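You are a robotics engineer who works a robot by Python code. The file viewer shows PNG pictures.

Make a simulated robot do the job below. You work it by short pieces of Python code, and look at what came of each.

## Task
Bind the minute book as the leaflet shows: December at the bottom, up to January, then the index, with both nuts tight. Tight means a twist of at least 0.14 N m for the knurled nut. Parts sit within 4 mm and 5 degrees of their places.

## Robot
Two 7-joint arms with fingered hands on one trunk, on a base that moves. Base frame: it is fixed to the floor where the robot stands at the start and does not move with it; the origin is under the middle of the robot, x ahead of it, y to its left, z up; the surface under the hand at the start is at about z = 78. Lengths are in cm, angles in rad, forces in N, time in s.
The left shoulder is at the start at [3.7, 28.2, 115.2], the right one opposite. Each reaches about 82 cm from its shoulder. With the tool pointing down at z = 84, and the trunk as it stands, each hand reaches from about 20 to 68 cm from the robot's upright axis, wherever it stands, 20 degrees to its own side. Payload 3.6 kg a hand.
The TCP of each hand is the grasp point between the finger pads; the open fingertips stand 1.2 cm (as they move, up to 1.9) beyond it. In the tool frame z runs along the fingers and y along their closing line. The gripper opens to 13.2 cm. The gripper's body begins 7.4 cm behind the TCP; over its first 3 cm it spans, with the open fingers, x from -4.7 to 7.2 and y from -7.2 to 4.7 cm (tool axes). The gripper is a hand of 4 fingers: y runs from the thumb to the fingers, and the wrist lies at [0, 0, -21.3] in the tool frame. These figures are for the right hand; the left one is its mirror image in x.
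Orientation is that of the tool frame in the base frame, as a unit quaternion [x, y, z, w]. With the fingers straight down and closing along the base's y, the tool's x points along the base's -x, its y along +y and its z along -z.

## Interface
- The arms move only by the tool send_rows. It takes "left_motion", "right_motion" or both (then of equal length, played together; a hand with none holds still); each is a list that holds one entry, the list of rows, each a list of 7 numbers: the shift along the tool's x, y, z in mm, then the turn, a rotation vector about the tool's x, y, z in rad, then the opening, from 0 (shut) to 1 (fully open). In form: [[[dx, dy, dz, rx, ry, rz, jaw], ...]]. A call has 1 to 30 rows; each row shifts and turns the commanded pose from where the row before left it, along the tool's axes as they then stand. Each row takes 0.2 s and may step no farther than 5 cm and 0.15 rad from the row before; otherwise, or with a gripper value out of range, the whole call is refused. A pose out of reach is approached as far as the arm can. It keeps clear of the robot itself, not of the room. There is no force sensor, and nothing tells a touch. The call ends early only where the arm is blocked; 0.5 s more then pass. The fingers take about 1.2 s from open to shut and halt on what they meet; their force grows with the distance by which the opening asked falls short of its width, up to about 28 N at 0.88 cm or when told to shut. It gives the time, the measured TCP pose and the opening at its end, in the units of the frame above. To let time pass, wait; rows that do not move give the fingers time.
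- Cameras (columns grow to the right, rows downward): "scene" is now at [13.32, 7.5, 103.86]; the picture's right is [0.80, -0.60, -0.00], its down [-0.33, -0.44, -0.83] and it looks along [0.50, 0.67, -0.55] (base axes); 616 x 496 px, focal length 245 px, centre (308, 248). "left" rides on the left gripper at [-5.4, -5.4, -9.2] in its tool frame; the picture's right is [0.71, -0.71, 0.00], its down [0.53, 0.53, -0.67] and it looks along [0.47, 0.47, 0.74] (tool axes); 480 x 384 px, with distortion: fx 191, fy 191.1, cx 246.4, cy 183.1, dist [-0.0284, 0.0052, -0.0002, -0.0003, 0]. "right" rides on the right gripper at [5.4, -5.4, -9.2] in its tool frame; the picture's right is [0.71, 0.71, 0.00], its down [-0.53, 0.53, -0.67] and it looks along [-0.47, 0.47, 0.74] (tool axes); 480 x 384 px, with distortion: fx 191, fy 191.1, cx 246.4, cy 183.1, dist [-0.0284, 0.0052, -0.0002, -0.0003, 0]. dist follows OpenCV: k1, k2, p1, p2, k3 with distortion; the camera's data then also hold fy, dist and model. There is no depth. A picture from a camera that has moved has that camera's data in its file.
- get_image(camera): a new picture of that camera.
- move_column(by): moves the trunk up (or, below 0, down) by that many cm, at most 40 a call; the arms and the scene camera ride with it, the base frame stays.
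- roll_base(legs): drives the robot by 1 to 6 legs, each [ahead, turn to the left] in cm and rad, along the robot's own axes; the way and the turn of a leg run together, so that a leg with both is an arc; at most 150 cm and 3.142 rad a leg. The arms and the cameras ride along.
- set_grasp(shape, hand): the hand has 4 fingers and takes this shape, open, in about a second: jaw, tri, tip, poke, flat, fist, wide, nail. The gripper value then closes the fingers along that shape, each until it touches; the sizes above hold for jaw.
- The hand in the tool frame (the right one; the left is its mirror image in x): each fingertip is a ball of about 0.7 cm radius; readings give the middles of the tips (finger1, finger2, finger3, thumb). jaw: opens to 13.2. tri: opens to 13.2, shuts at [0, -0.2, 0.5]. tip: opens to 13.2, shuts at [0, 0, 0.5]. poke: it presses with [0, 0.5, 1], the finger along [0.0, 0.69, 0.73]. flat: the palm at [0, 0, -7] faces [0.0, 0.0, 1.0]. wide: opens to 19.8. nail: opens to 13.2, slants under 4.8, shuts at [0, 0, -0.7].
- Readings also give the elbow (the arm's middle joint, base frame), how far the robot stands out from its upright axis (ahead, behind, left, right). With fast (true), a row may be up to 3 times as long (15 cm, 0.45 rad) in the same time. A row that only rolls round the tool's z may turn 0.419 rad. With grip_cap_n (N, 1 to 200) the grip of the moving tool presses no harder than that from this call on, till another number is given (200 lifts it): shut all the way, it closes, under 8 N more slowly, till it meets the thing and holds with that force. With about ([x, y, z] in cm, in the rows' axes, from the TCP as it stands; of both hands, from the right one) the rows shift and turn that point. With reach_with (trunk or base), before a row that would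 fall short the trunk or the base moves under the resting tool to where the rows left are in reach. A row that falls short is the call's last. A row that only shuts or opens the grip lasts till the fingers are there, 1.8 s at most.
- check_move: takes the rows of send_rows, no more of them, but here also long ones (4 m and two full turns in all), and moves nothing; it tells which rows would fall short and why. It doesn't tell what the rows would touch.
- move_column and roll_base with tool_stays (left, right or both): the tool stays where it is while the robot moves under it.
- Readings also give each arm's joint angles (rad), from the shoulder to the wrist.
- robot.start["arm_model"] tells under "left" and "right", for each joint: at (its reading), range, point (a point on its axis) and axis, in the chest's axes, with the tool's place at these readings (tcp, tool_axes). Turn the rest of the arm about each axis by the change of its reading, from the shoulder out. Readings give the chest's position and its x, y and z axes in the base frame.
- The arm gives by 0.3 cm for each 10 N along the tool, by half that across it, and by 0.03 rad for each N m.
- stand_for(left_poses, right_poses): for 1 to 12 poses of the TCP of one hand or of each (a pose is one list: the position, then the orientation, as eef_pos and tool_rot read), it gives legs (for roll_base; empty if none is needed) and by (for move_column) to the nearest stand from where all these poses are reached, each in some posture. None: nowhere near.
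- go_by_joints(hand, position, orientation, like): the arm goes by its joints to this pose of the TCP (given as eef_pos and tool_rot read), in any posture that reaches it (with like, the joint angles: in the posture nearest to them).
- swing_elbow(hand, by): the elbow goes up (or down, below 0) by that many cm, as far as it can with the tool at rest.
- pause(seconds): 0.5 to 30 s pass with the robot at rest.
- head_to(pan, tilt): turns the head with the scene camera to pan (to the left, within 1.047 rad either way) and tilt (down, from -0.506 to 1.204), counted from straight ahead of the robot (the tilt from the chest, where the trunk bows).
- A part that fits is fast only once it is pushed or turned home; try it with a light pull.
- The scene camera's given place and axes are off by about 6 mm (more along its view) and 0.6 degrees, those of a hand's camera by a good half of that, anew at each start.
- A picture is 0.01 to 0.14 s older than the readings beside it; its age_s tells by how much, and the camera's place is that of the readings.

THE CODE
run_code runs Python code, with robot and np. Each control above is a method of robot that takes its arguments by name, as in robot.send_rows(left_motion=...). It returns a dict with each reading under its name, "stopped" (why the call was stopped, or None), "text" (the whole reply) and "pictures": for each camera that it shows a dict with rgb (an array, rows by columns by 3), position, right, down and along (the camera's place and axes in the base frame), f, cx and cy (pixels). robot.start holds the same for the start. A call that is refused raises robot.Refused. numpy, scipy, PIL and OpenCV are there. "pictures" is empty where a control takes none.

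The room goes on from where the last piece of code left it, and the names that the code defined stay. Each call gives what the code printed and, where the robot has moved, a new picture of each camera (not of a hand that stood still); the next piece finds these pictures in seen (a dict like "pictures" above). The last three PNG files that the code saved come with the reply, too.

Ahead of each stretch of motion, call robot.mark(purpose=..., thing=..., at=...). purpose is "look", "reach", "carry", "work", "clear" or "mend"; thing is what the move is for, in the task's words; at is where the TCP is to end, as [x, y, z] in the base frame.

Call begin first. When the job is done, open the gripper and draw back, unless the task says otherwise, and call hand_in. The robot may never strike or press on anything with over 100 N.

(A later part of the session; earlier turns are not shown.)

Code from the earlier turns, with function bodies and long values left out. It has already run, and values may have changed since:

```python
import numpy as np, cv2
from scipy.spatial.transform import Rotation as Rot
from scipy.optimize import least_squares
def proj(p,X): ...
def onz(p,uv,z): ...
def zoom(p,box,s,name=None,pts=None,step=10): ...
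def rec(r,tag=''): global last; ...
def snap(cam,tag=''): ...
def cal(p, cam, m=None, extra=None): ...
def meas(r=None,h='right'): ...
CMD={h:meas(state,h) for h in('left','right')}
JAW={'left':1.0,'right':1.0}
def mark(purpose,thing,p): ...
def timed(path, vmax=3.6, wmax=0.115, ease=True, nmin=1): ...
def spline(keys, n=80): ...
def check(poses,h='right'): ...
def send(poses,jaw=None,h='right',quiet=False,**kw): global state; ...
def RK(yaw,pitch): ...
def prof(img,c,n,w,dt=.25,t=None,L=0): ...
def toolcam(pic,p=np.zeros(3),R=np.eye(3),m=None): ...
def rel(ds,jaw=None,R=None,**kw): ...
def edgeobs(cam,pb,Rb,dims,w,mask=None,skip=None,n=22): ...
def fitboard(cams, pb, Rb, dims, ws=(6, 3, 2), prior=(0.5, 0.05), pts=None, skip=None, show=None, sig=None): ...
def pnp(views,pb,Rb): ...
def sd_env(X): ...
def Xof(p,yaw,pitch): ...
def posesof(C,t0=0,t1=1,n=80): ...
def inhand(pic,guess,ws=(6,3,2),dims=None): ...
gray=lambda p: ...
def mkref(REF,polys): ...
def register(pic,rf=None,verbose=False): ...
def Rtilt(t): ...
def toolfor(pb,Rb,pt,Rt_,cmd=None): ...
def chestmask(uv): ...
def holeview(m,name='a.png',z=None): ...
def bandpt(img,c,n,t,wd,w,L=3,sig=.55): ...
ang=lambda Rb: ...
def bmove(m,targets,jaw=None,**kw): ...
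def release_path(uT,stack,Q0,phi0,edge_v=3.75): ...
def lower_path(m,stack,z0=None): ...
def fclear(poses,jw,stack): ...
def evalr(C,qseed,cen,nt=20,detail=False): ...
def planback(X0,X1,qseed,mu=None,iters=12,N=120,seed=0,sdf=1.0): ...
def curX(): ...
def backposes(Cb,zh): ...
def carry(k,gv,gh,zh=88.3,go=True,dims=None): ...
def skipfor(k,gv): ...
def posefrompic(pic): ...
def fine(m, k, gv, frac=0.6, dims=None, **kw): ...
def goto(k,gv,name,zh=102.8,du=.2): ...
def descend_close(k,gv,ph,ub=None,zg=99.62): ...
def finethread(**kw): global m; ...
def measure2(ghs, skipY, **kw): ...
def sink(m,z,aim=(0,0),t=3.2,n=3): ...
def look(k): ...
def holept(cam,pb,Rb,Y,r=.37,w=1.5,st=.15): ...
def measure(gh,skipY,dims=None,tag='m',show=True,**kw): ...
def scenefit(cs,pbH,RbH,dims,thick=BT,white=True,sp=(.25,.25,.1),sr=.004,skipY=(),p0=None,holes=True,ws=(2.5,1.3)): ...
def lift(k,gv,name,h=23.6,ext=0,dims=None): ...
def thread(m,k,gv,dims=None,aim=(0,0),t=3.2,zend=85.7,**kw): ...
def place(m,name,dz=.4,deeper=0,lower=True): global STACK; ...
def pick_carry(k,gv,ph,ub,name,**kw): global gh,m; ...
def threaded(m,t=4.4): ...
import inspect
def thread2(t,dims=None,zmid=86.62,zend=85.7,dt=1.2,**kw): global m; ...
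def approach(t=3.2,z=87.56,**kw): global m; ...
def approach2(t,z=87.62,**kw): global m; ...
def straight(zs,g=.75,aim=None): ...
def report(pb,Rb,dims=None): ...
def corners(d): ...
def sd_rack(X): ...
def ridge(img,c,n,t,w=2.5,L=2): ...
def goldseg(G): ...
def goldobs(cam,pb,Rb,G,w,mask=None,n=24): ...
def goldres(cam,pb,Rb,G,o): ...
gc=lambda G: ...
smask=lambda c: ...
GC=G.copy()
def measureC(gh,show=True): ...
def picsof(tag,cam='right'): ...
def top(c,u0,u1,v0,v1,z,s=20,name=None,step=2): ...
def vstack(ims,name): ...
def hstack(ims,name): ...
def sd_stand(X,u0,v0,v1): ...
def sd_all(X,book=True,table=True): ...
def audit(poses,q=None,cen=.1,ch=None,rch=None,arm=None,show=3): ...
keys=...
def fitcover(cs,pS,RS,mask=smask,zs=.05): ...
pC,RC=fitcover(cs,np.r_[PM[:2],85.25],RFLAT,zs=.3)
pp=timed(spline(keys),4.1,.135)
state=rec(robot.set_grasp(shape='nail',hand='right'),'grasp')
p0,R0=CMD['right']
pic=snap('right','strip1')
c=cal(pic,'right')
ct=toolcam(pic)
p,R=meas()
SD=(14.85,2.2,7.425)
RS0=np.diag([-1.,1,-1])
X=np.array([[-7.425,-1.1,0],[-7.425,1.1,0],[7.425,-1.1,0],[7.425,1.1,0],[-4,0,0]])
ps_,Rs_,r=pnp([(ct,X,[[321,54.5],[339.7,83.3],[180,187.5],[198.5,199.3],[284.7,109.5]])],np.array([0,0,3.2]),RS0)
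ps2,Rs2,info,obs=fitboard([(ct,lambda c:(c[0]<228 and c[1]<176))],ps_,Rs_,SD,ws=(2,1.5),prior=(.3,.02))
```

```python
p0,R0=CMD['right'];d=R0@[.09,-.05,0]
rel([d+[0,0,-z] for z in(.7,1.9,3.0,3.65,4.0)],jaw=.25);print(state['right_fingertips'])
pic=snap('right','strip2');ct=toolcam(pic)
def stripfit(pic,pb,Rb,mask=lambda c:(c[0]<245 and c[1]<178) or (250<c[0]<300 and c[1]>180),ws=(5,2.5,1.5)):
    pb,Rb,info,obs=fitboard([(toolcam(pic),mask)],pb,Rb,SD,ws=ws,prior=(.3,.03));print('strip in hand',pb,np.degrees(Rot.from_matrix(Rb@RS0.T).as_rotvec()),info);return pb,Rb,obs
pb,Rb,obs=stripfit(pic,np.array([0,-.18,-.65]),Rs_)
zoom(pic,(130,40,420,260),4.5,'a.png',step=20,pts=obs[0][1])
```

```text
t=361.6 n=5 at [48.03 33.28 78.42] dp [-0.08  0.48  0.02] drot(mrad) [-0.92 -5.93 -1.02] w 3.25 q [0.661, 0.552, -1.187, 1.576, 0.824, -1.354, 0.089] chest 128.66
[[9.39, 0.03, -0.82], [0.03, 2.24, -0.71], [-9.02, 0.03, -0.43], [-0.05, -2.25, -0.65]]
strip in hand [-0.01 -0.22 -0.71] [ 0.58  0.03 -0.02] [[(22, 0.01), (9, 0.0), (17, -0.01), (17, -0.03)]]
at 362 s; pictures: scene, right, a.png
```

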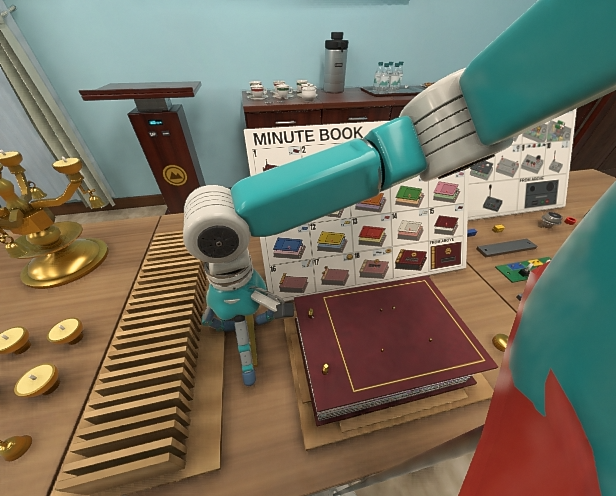

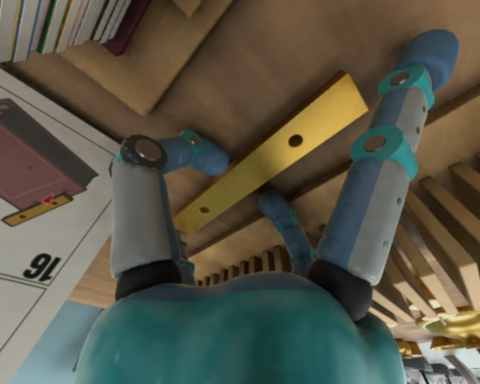

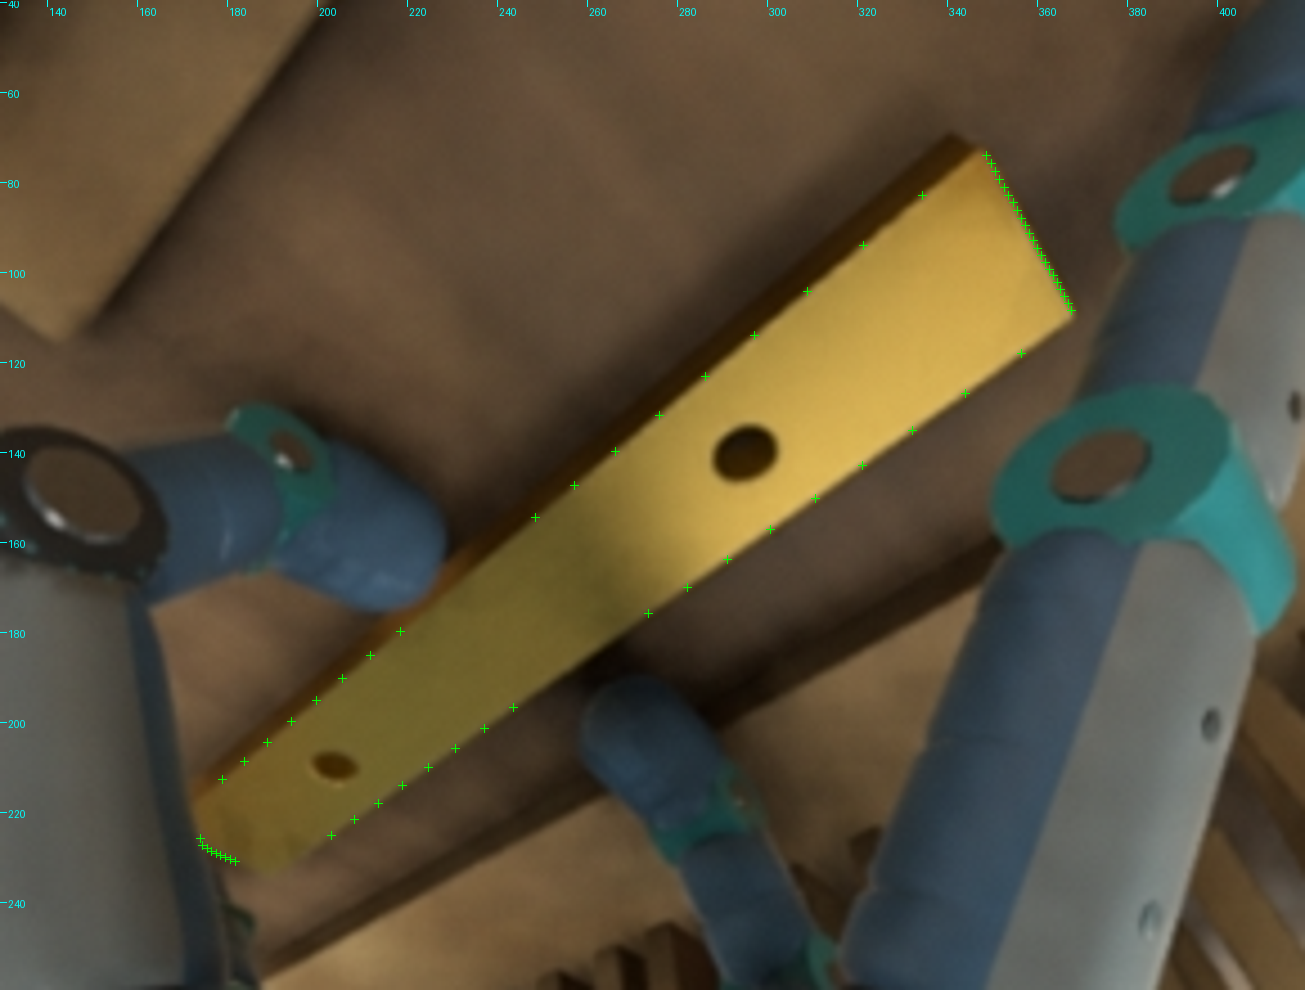

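```python
rel([[0,0,-.12],[0,0,-.12]],jaw=[.25,0],grip_cap_n=7);print(state['right_fingertips'])
mark('carry','brass strip',[39,23.2,85.5])
rel([[0,0,z] for z in(.6,1.4,2.2)]);print(state['right_fingertips'])
pic=snap('right','strip3');pb,Rb,obs=stripfit(pic,pb,Rb)
zoom(pic,(130,40,420,260),4.5,'a.png',step=20,pts=obs[0][1])
```

```text
t=363.3 n=2 at [48.07 33.3  78.38] dp [-0.04  0.51  0.1 ] drot(mrad) [-0.92 -5.93 -1.02] w 1.88 q [0.661, 0.55, -1.187, 1.573, 0.826, -1.353, 0.087] chest 128.66
[[8.8, 0.03, -0.33], [-0.04, 1.46, -0.66], [-9.02, 0.03, -0.43], [-0.04, -1.57, -0.78]]
t=364.4 n=3 at [47.89 33.12 80.52] dp [-0.22  0.33  0.04] drot(mrad) [-0.61 -3.95 -1.02] w 1.59 q [0.674, 0.578, -1.168, 1.646, 0.843, -1.401, 0.113] chest 128.66
[[8.1, 0.04, 0.14], [-0.04, 1.46, -0.66], [-8.17, 0.07, 0.15], [-0.08, -1.61, -0.71]]
strip in hand [ 0.04 -0.11 -0.45] [-1.38 -0.02  0.09] [[(5, 0.01), (8, 0.01), (10, -0.01), (18, 0.01)]]
at 364 s; pictures: scene, right, a.png
```

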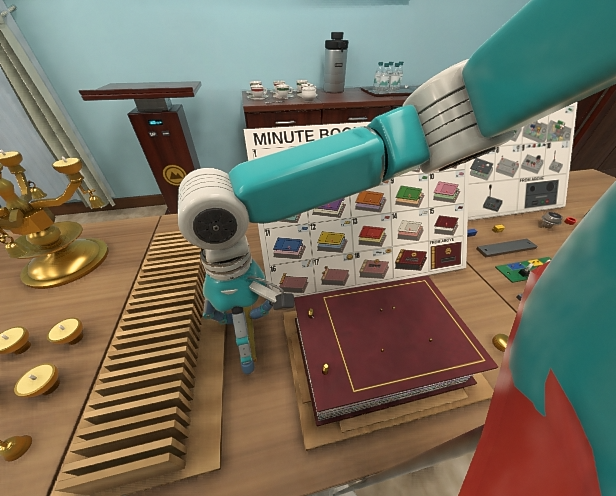

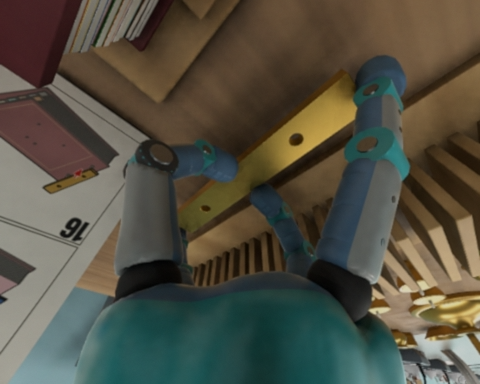

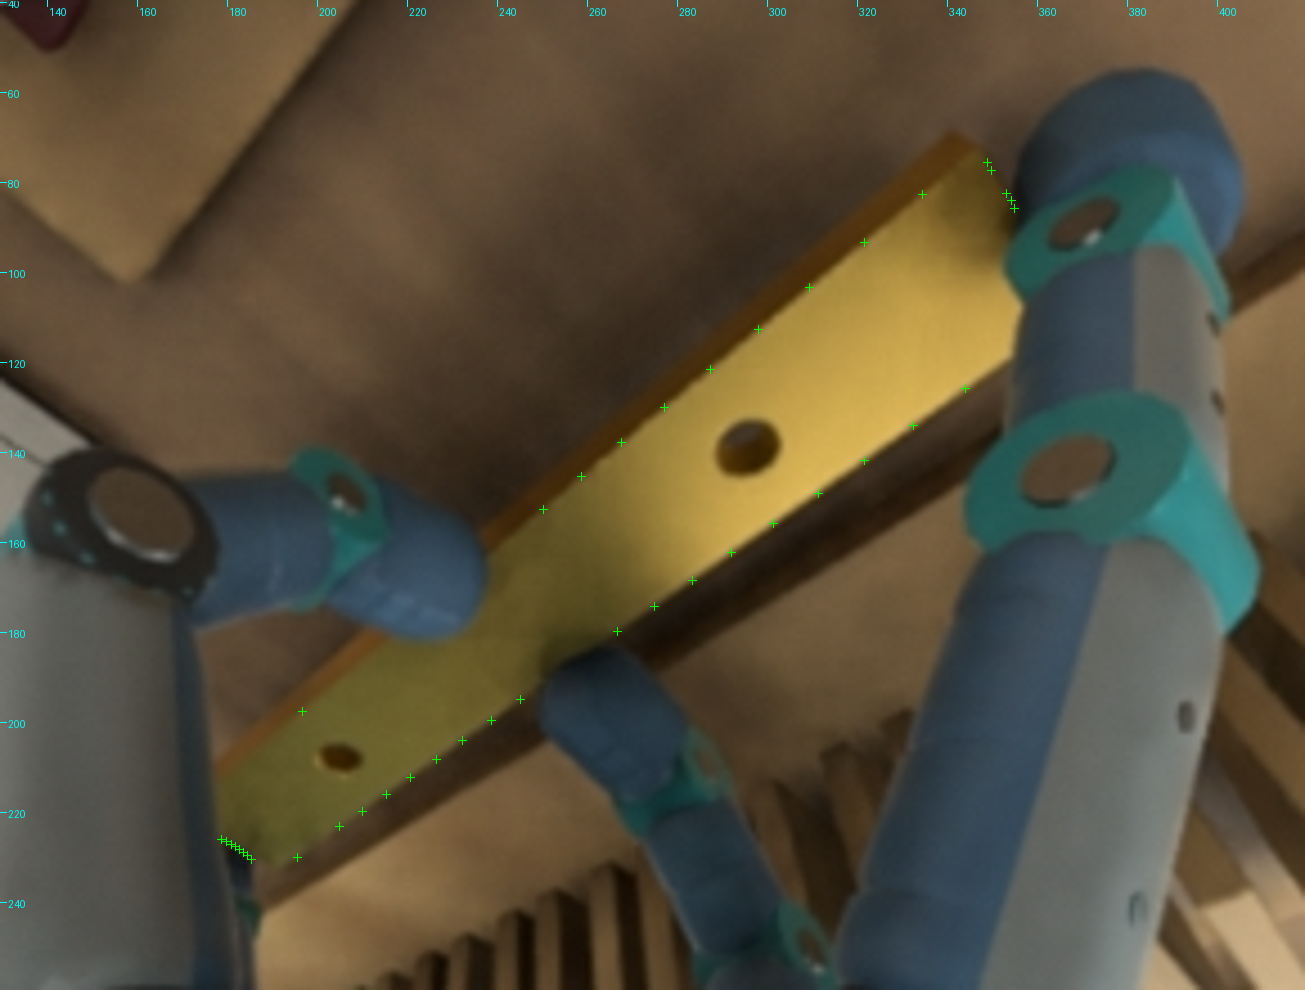

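```python
gS=(pb,Rb)
keys=[CMD['right'],(np.array([48.0,32.7,85.]),RK(46.8,0)),(np.array([46.3,31,89.2]),RK(46.4,0)),(np.array([42,26,90.3]),RK(45.5,0)),(np.array([39.2,22.75,89.5]),RK(45,0))]
pp=timed(spline(keys),2.2,.1);print(len(pp),check(pp));o=audit(pp,show=4)
send(pp);print(state['right_fingertips'])
pic=snap('right','strip4');pb,Rb,obs=stripfit(pic,*gS,ws=(3,2,1.5));c=cal(pic,'right')
zoom(pic,(130,10,420,260),4.5,'a.png',step=20,pts=proj(c,[[u,23.22-.17,z-.1] for u in(35.06,43.06) for z in(87.05,85.3)]))
sn=snap('scene','strip4');zoom(sn,(270,260,420,420),6,'b.png')
```

```text
12 every row is in reach
0 [48.1 32.8 81.2] [ 0.68  0.6  -1.16  1.68  0.86 -1.42  0.12] err 0.0 arm 9.4 hand 1.0 head 23.3 elbow [ 50.   5. 109.]
4 [47.  31.7 88.4] [ 0.75  0.7  -1.13  1.93  0.97 -1.56  0.25] err 0.0 arm 9.4 hand 7.5 head 20.0 elbow [ 52.   3. 112.]
8 [41.9 25.8 90.3] [ 0.7   0.84 -1.18  2.24  0.93 -1.59  0.45] err 0.0 arm 9.8 hand 8.8 head 14.5 elbow [ 52.  -1. 113.]
11 [39.2 22.8 89.5] [ 0.65  0.89 -1.26  2.35  0.85 -1.57  0.53] err 0.0 arm 10.3 hand 8.0 head 12.9 elbow [ 52.  -3. 113.]
t=367.2 n=12 at [39.   23.09 89.46] dp [-0.2   0.34 -0.04] drot(mrad) [-1.63  2.31  1.78] w 1.54 q [0.539, 0.833, -1.141, 2.327, 0.815, -1.658, 0.445] chest 128.66
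[[8.1, 0.04, 0.14], [-0.03, 1.38, -0.57], [-8.17, 0.07, 0.15], [-0.08, -1.61, -0.71]]
strip in hand [ 0.   -0.19 -0.56] [ 2.32  1.06 -0.57] [[(7, -0.06), (10, -0.04), (16, 0.03), (16, 0.03)]]
at 367 s; pictures: scene, right, a.png, b.png
```

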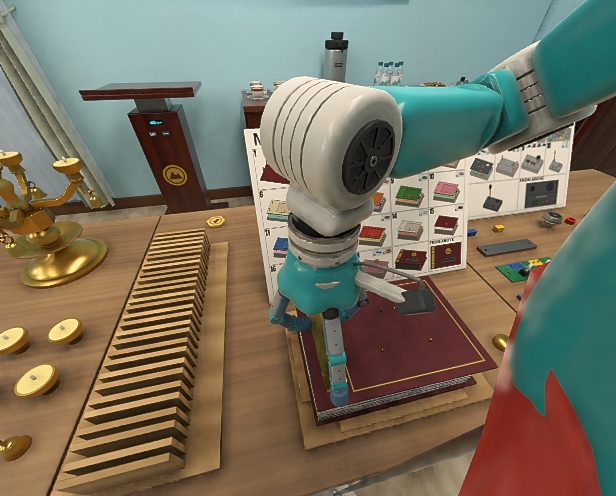

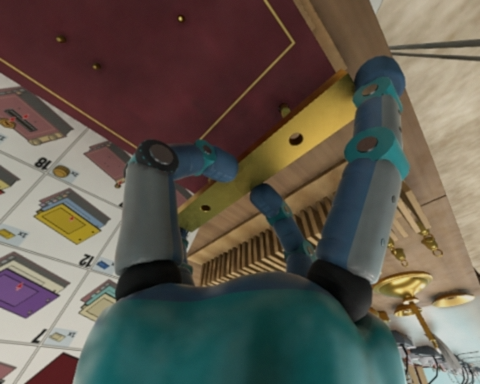

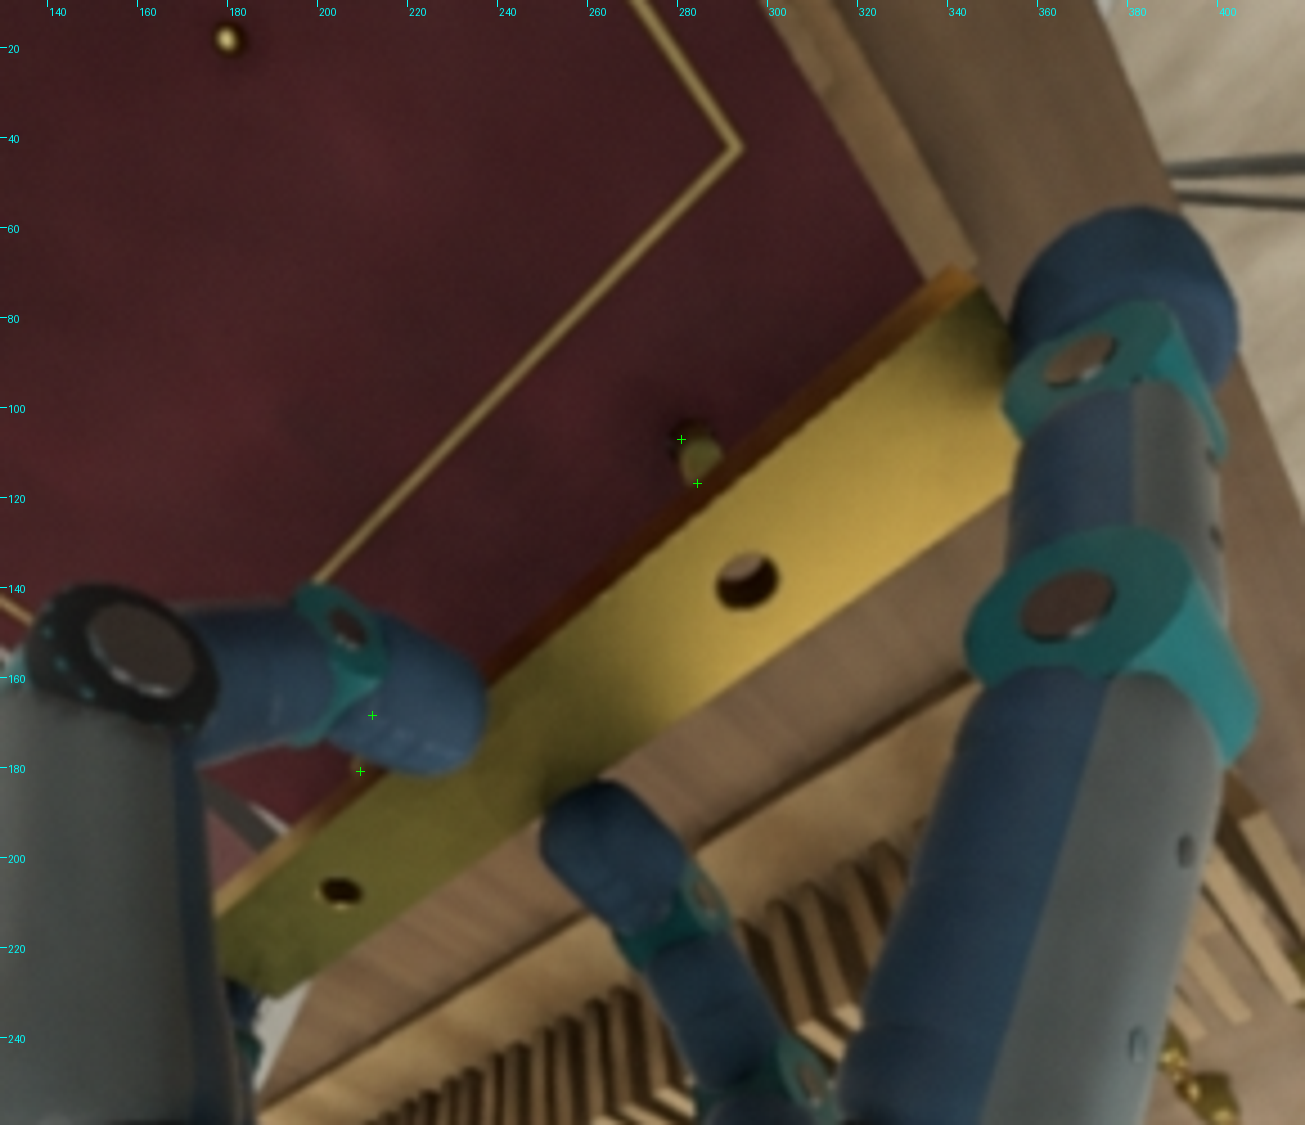

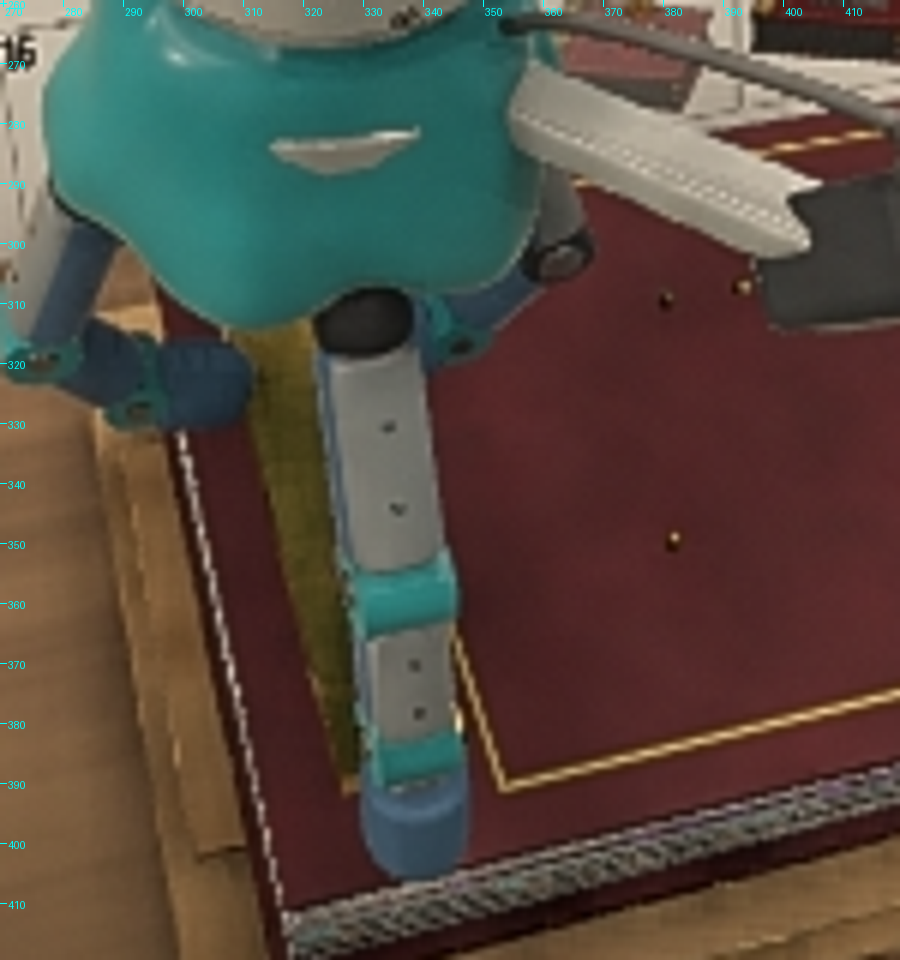

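```python
pCv=pC+[-.02,0,0]
POSTS=np.array([[34.985,23.2],[42.985,23.2]])
def ellipse_pts(cam,pb,Rb,c0,r,w=2.5,n=20):
    img=cam['rgb'].astype(float);o=[];cc=proj(cam,pb+Rb@c0)
    for a in np.arange(n)*2*np.pi/n:
        X=np.array(c0)+r*np.array([np.cos(a),np.sin(a),0]);q=proj(cam,pb+Rb@X);t=proj(cam,pb+Rb@(X+.02*np.array([-np.sin(a),np.cos(a),0])))-q;t/=np.linalg.norm(t);nn=np.array([-t[1],t[0]])
        if nn@(q-cc)>0:nn=-nn
        s,g=prof(img,q,nn,w+1.5);y=g[:,1]-g[:,2]*.9;d=y[:-4]-y[4:];sm=s[2:-2];ok=np.abs(sm)<=w
        i=np.where(ok)[0][d[ok].argmax()]
        if d[i]>10:
            k=(np.abs(sm-sm[i])<1.3)&(d>.5*d[i]);e=(sm[k]*(d[k]-.5*d[i])).sum()/(d[k]-.5*d[i]).sum();o.append((X,q+nn*e,nn))
    return [np.array([a[i] for a in o]) for i in range(3)]
stmask=lambda c:(c[0]<240 and c[1]<186 and c[0]>190) or (246<c[0]<300 and c[1]>180) or c[0]>352 or c[0]<180
gmask=lambda c:c[1]>132 or c[0]>345
def measureS(gS,show=True,usescene=True):
    pic=snap('right','ms');sn=snap('scene','ms');cs=register(sn);p,R=meas();p2,R2=posefrompic(pic)
    p0=(p+p2)/2+[-.05,.17,.1];R0=Rot.from_matrix([R,R2]).mean().as_matrix();pT,RT_=p0.copy(),R0.copy();pb,Rb=gS
    for w in(5,2.5,1.5):
        c=toolcam(pic,pT,RT_);ct=toolcam(pic)
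        oG=goldobs(c,pC,RC,GC,max(w,2.5),gmask,n=50);eS=edgeobs(ct,pb,Rb,SD,min(w,2.5),stmask,n=30);hs=[ellipse_pts(ct,pb,Rb,[x,0,0],.365,min(w,2.5)) for x in(-4,4)]
        sk=lambda X:not((X[1]>1.09 and X[0]<-1.2) or (X[0]<-7.4 and X[1]>.75))
        eC=edgeobs(cs,pT+RT_@pb,RT_@Rb,SD,min(w,2.5),None,skip=sk,n=30) if usescene else [[]]
        def f(x,parts=False):
            p1=pT+x[:3];R1=Rot.from_rotvec(x[3:6]).as_matrix()@RT_;pb1=pb+x[6:9];Rb1=Rot.from_rotvec(x[9:12]).as_matrix()@Rb
            er=lambda cam,p_,R_,o:((proj(cam,p_+o[0]@R_.T)-o[1])*o[2]).sum(1) if len(o[0]) else np.zeros(0)
            a=[goldres(toolcam(pic,p1,R1),pC,RC,GC,oG)/.3,er(ct,pb1,Rb1,eS)/.4,er(ct,pb1,Rb1,hs[0])/.3,er(ct,pb1,Rb1,hs[1])/.3,er(cs,p1+R1@pb1,R1@Rb1,eC)/.3,(p1-p0)/.15,Rot.from_matrix(R1@R0.T).as_rotvec()/.005,Rot.from_matrix(Rb1@RS0.T).as_rotvec()/[.015,.03,.05]]
            return a if parts else np.concatenate(a)
        x=least_squares(f,np.zeros(12),loss='soft_l1').x;a=f(x,True)
        pT=pT+x[:3];RT_=Rot.from_rotvec(x[3:6]).as_matrix()@RT_;pb=pb+x[6:9];Rb=Rot.from_rotvec(x[9:12]).as_matrix()@Rb
    pw,Rw=pT+RT_@pb,RT_@Rb;H=np.array([pw+Rw@[x,0,0] for x in(-4,4)])
    if show:
        print('tool',pT,'vs read',pT-p0,'inhand',pb,np.degrees(Rot.from_matrix(Rb@RS0.T).as_rotvec()));print(' strip',pw,np.degrees(Rot.from_matrix(Rw).as_rotvec()),'hole err',H[:,:2]-POSTS,H[:,2]);print(' fit',[(len(b),np.mean(b).round(2),np.std(b).round(2)) for b in a[:5] if len(b)])
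        c=toolcam(pic,pT,RT_);zoom(pic,(170,30,370,240),5.5,'a.png',step=20,pts=np.vstack([proj(c,[[*q,z] for q in POSTS for z in(87.05,85.3)]),eS[1][::2],hs[0][1][::2],hs[1][1][::2]]))
        if usescene:zoom(cs,(290,300,360,405),8,'b.png',pts=eC[1])
    return dict(gh=(pb,Rb),pb=pw,Rb=Rw,pT=pT,RT=RT_,pic=pic,cs=cs,H=H)
ms=measureS((pb,RS0));ms2=measureS((pb,RS0),usescene=False)
```

```text
tool [39.01 23.32 89.45] vs read [ 0.1   0.   -0.18] inhand [ 0.02 -0.16 -0.5 ] [ 1.53  0.59 -0.26]
 strip [38.99 23.16 89.95] [-2.09  0.61  0.28] hole err [[ 0.   -0.06]
 [ 0.   -0.02]] [89.99 89.91]
 fit [(56, np.float64(0.02), np.float64(0.28)), (56, np.float64(-0.08), np.float64(0.43)), (20, np.float64(-0.63), np.float64(0.79)), (20, np.float64(-2.96), np.float64(1.12)), (16, np.float64(-0.63), np.float64(1.45))]
tool [39.01 23.27 89.54] vs read [ 0.1  -0.04 -0.08] inhand [ 0.02 -0.17 -0.52] [ 1.78  0.74 -0.37]
 strip [38.99 23.1  90.06] [-1.87  0.86  0.49] hole err [[ 0.01 -0.13]
 [ 0.01 -0.07]] [90.12 90.  ]
 fit [(56, np.float64(0.0), np.float64(0.06)), (59, np.float64(-0.02), np.float64(0.4)), (20, np.float64(-0.59), np.float64(0.59)), (20, np.float64(-2.84), np.float64(1.25))]
at 367 s; pictures: b.png, a.png
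```

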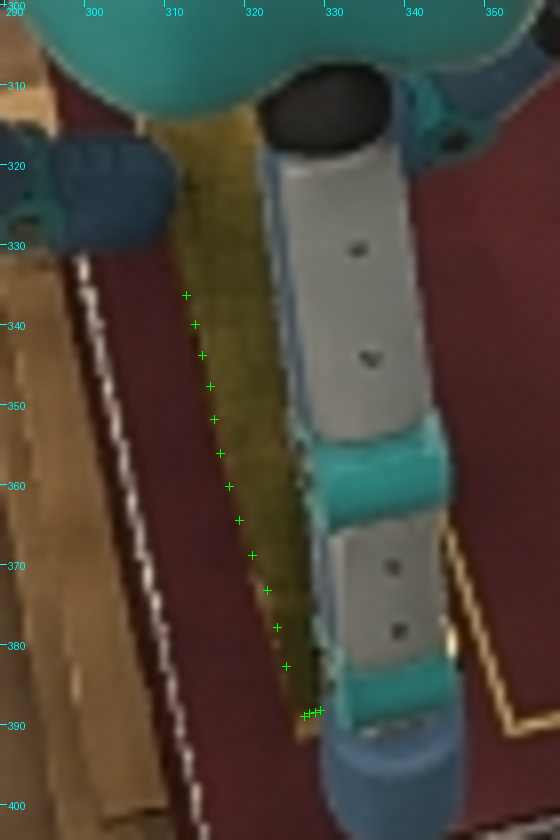

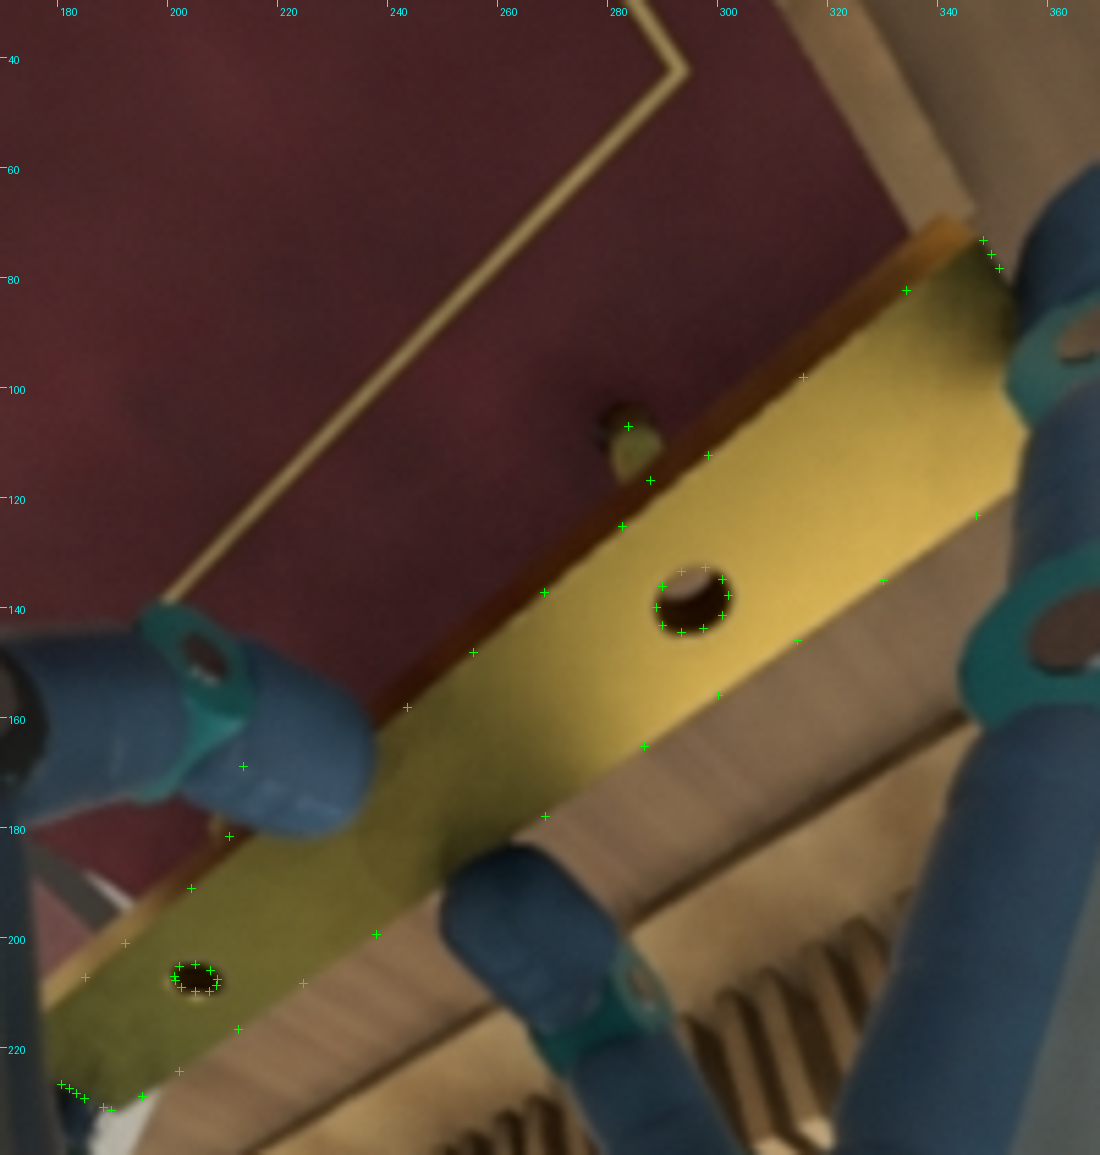

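```python
rel([[0,.07,-z] for z in(.5,1.2,1.8,2.1)])
ms=measureS(ms['gh']);ms2=measureS(ms['gh'],usescene=False)
```

```text
t=368.4 n=4 at [39.11 23.16 87.4 ] dp [-0.09  0.34  0.  ] drot(mrad) [ 1.3  -4.28  4.09] w 1.54 q [0.513, 0.822, -1.173, 2.276, 0.756, -1.609, 0.421] chest 128.66
tool [39.12 23.35 87.34] vs read [ 0.06 -0.03 -0.16] inhand [ 0.01 -0.17 -0.51] [ 1.71  0.71 -0.29]
 strip [39.1  23.18 87.85] [-1.92  0.22  0.45] hole err [[ 0.12 -0.05]
 [ 0.12  0.02]] [87.87 87.83]
 fit [(40, np.float64(0.02), np.float64(0.14)), (63, np.float64(-0.07), np.float64(0.43)), (20, np.float64(-0.77), np.float64(0.44)), (20, np.float64(-2.78), np.float64(1.15)), (16, np.float64(-0.54), np.float64(1.96))]
tool [39.13 23.32 87.42] vs read [ 0.07 -0.06 -0.08] inhand [ 0.01 -0.18 -0.52] [ 1.81  0.83 -0.35]
 strip [39.12 23.14 87.94] [-1.67  0.54  0.56] hole err [[ 0.14 -0.09]
 [ 0.13 -0.02]] [87.98 87.91]
 fit [(41, np.float64(0.0), np.float64(0.05)), (61, np.float64(-0.04), np.float64(0.39)), (20, np.float64(-0.81), np.float64(0.45)), (20, np.float64(-2.72), np.float64(1.17))]
at 368 s; pictures: scene, right, b.png, a.png
```

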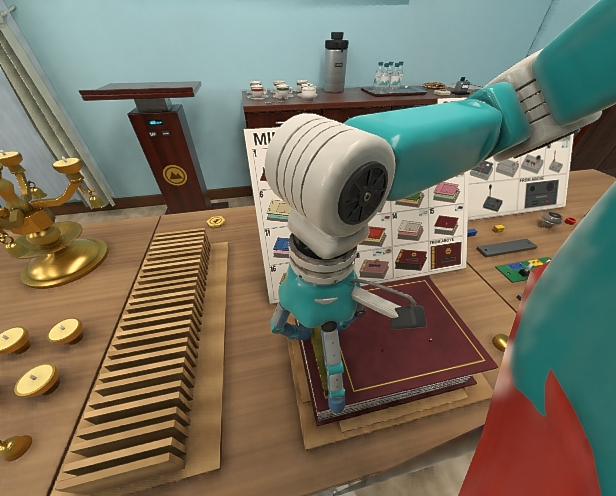

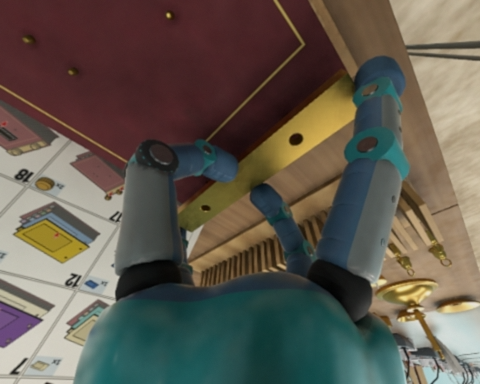

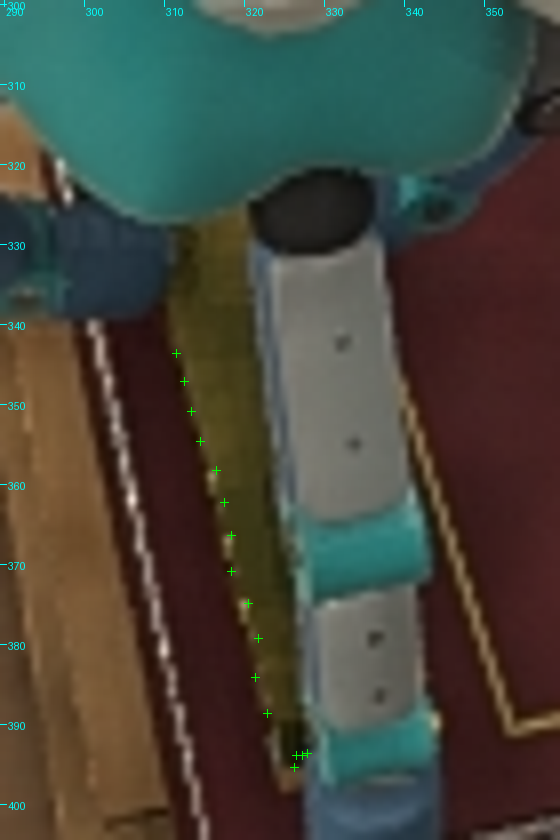

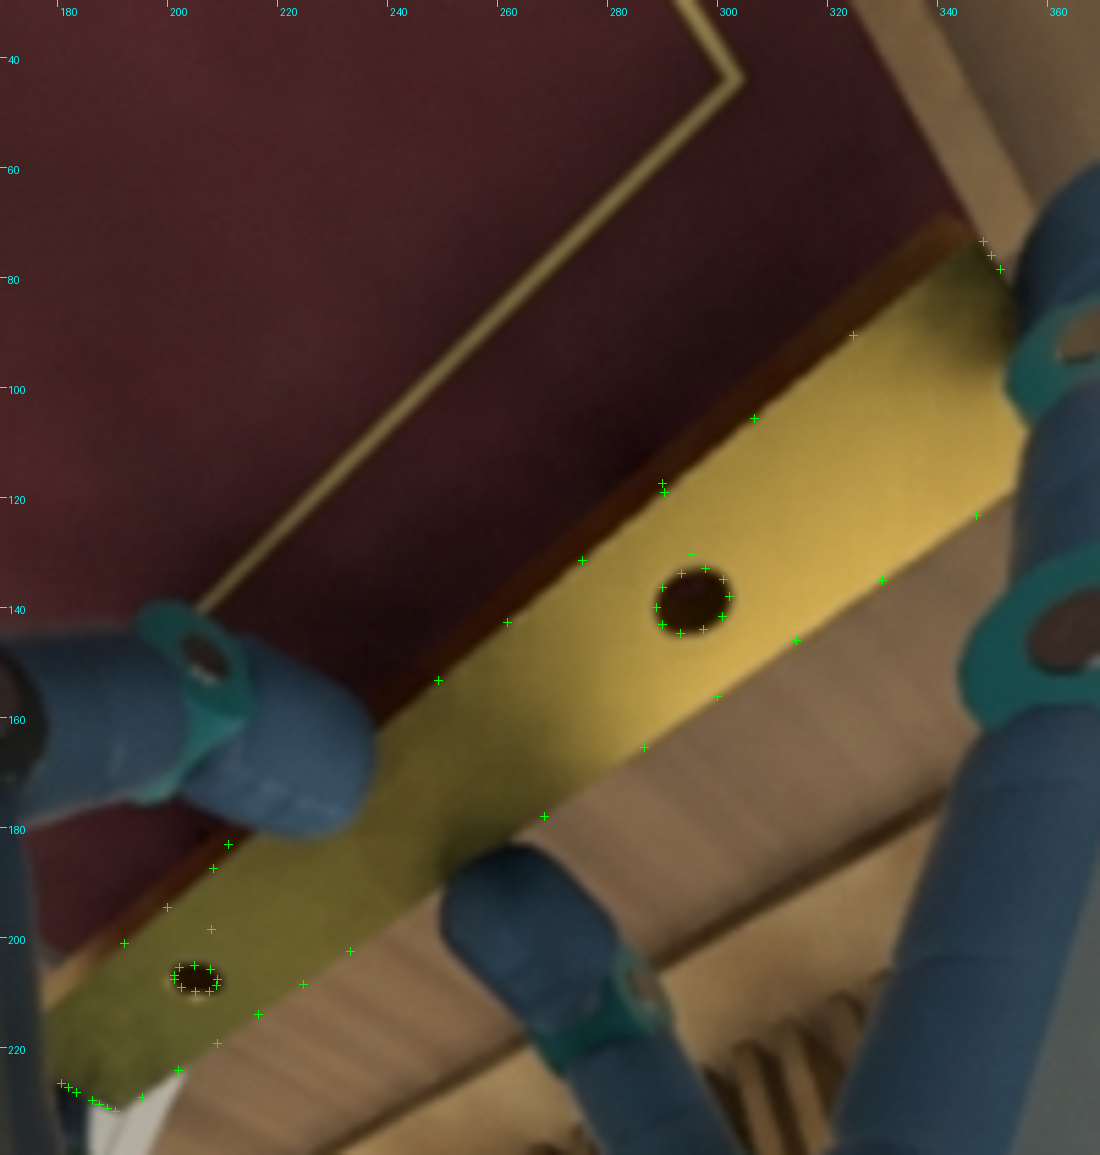

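```python
Rn=Rot.from_euler('z',-.4,degrees=True).as_matrix()@CMD['right'][1]
rel([[-.12,.04,-z] for z in(.08,.3,.65,1.0)],R=Rn)
ms=measureS(ms['gh']);print(state['right_fingertips'])
```

```text
t=369.4 n=4 at [38.97 23.33 86.53] dp [-0.11  0.47  0.13] drot(mrad) [ 0.94 -6.25  2.85] w 1.58 q [0.501, 0.808, -1.187, 2.25, 0.733, -1.593, 0.421] chest 128.66
tool [38.93 23.45 86.25] vs read [ 0.13 -0.04 -0.36] inhand [ 0.   -0.2  -0.55] [ 0.65  0.79 -0.48]
 strip [38.93 23.26 86.8 ] [-1.49  0.51  0.12] hole err [[-0.06  0.05]
 [-0.06  0.07]] [86.84 86.77]
 fit [(33, np.float64(0.07), np.float64(0.24)), (64, np.float64(0.06), np.float64(0.45)), (20, np.float64(0.84), np.float64(0.63)), (16, np.float64(0.17), np.float64(1.97))]
Traceback (most recent call last):
  File "code136", line 4, in <module>
    ms=measureS(ms['gh']);print(state['right_fingertips'])
  File "code134", line 34, in measureS
    c=toolcam(pic,pT,RT_);zoom(pic,(170,30,370,240),5.5,'a.png',step=20,pts=np.vstack([proj(c,[[*q,z] for q in POSTS for z in(87.05,85.3)]),eS[1][::2],hs[0][1][::2],hs[1][1][::2]]))
                                                                            ~~~~~~~~~^^^^^^^^^^^^^^^^^^^^^^^^^^^^^^^^^^^^^^^^^^^^^^^^^^^^^^^^^^^^^^^^^^^^^^^^^^^^^^^^^^^^^^^^^^^^^^^
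ValueError: all the input array dimensions except for the concatenation axis must match exactly, but along dimension 1, the array at index 0 has size 2 and the array at index 3 has size 0
at 369 s; pictures: scene, right
```

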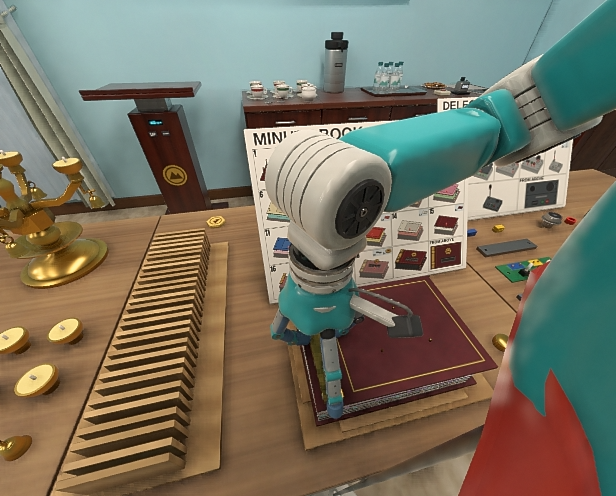

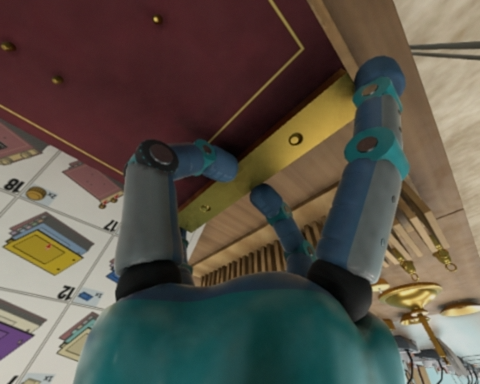

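```python
pic=snap('right','ms')
hstack([zoom(pic,(280,123,312,155),20,step=5),zoom(pic,(190,192,222,224),20,step=5)],'a.png')
print(state['right_fingertips'])
```

```text
[[8.1, 0.04, 0.14], [0.04, 1.41, -0.72], [-8.17, 0.07, 0.15], [-0.08, -1.61, -0.71]]
at 369 s; pictures: a.png
```

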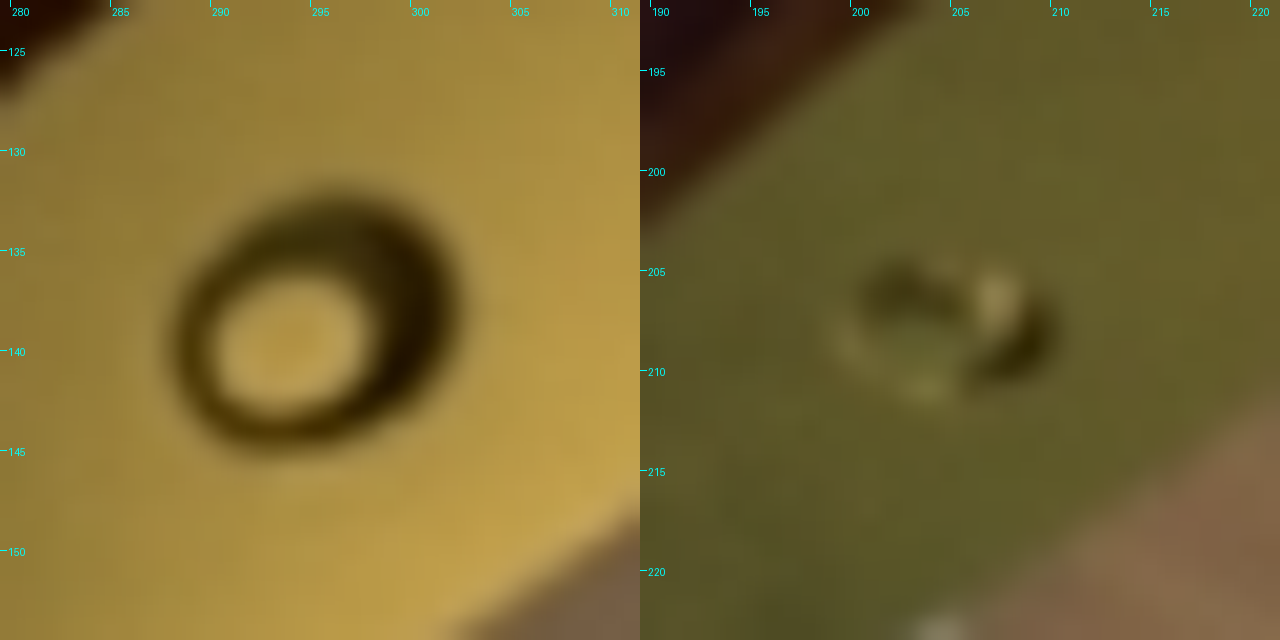

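```python
exec(inspect.getsource(measureS).replace(",hs[0][1][::2],hs[1][1][::2]","").replace("for x in(-4,4)]\n        sk","if useholes else [[]] for x in(-4,4)]\n        sk").replace("usescene=True","usescene=True,useholes=False"))
rel([[.06,-.06,-z] for z in(.05,.25,.55)])
ms=measureS(ms['gh']);print(state['right_fingertips'])
pic=ms['pic'];hstack([zoom(pic,(280,123,312,155),20,step=5),zoom(pic,(190,192,222,224),20,step=5)],'b.png')
```

```text
t=370.4 n=3 at [38.9  23.18 86.3 ] dp [-0.24  0.38  0.45] drot(mrad) [ 2.57 -8.57  0.87] w 1.83 q [0.497, 0.81, -1.189, 2.246, 0.726, -1.588, 0.417] chest 128.71
tool [38.94 23.4  86.27] vs read [ 0.09 -0.02 -0.16] inhand [ 0.04 -0.13 -0.59] [ 1.07  0.22 -0.03]
 strip [38.89 23.27 86.86] [-0.89 -0.18 -0.15] hole err [[-0.09  0.08]
 [-0.09  0.06]] [86.85 86.87]
 fit [(32, np.float64(0.01), np.float64(0.08)), (59, np.float64(0.11), np.float64(0.42)), (14, np.float64(-0.11), np.float64(2.38))]
[[8.1, 0.04, 0.14], [0.04, 1.41, -0.72], [-8.17, 0.07, 0.15], [-0.08, -1.61, -0.71]]
at 370 s; pictures: scene, a.png, b.png
```

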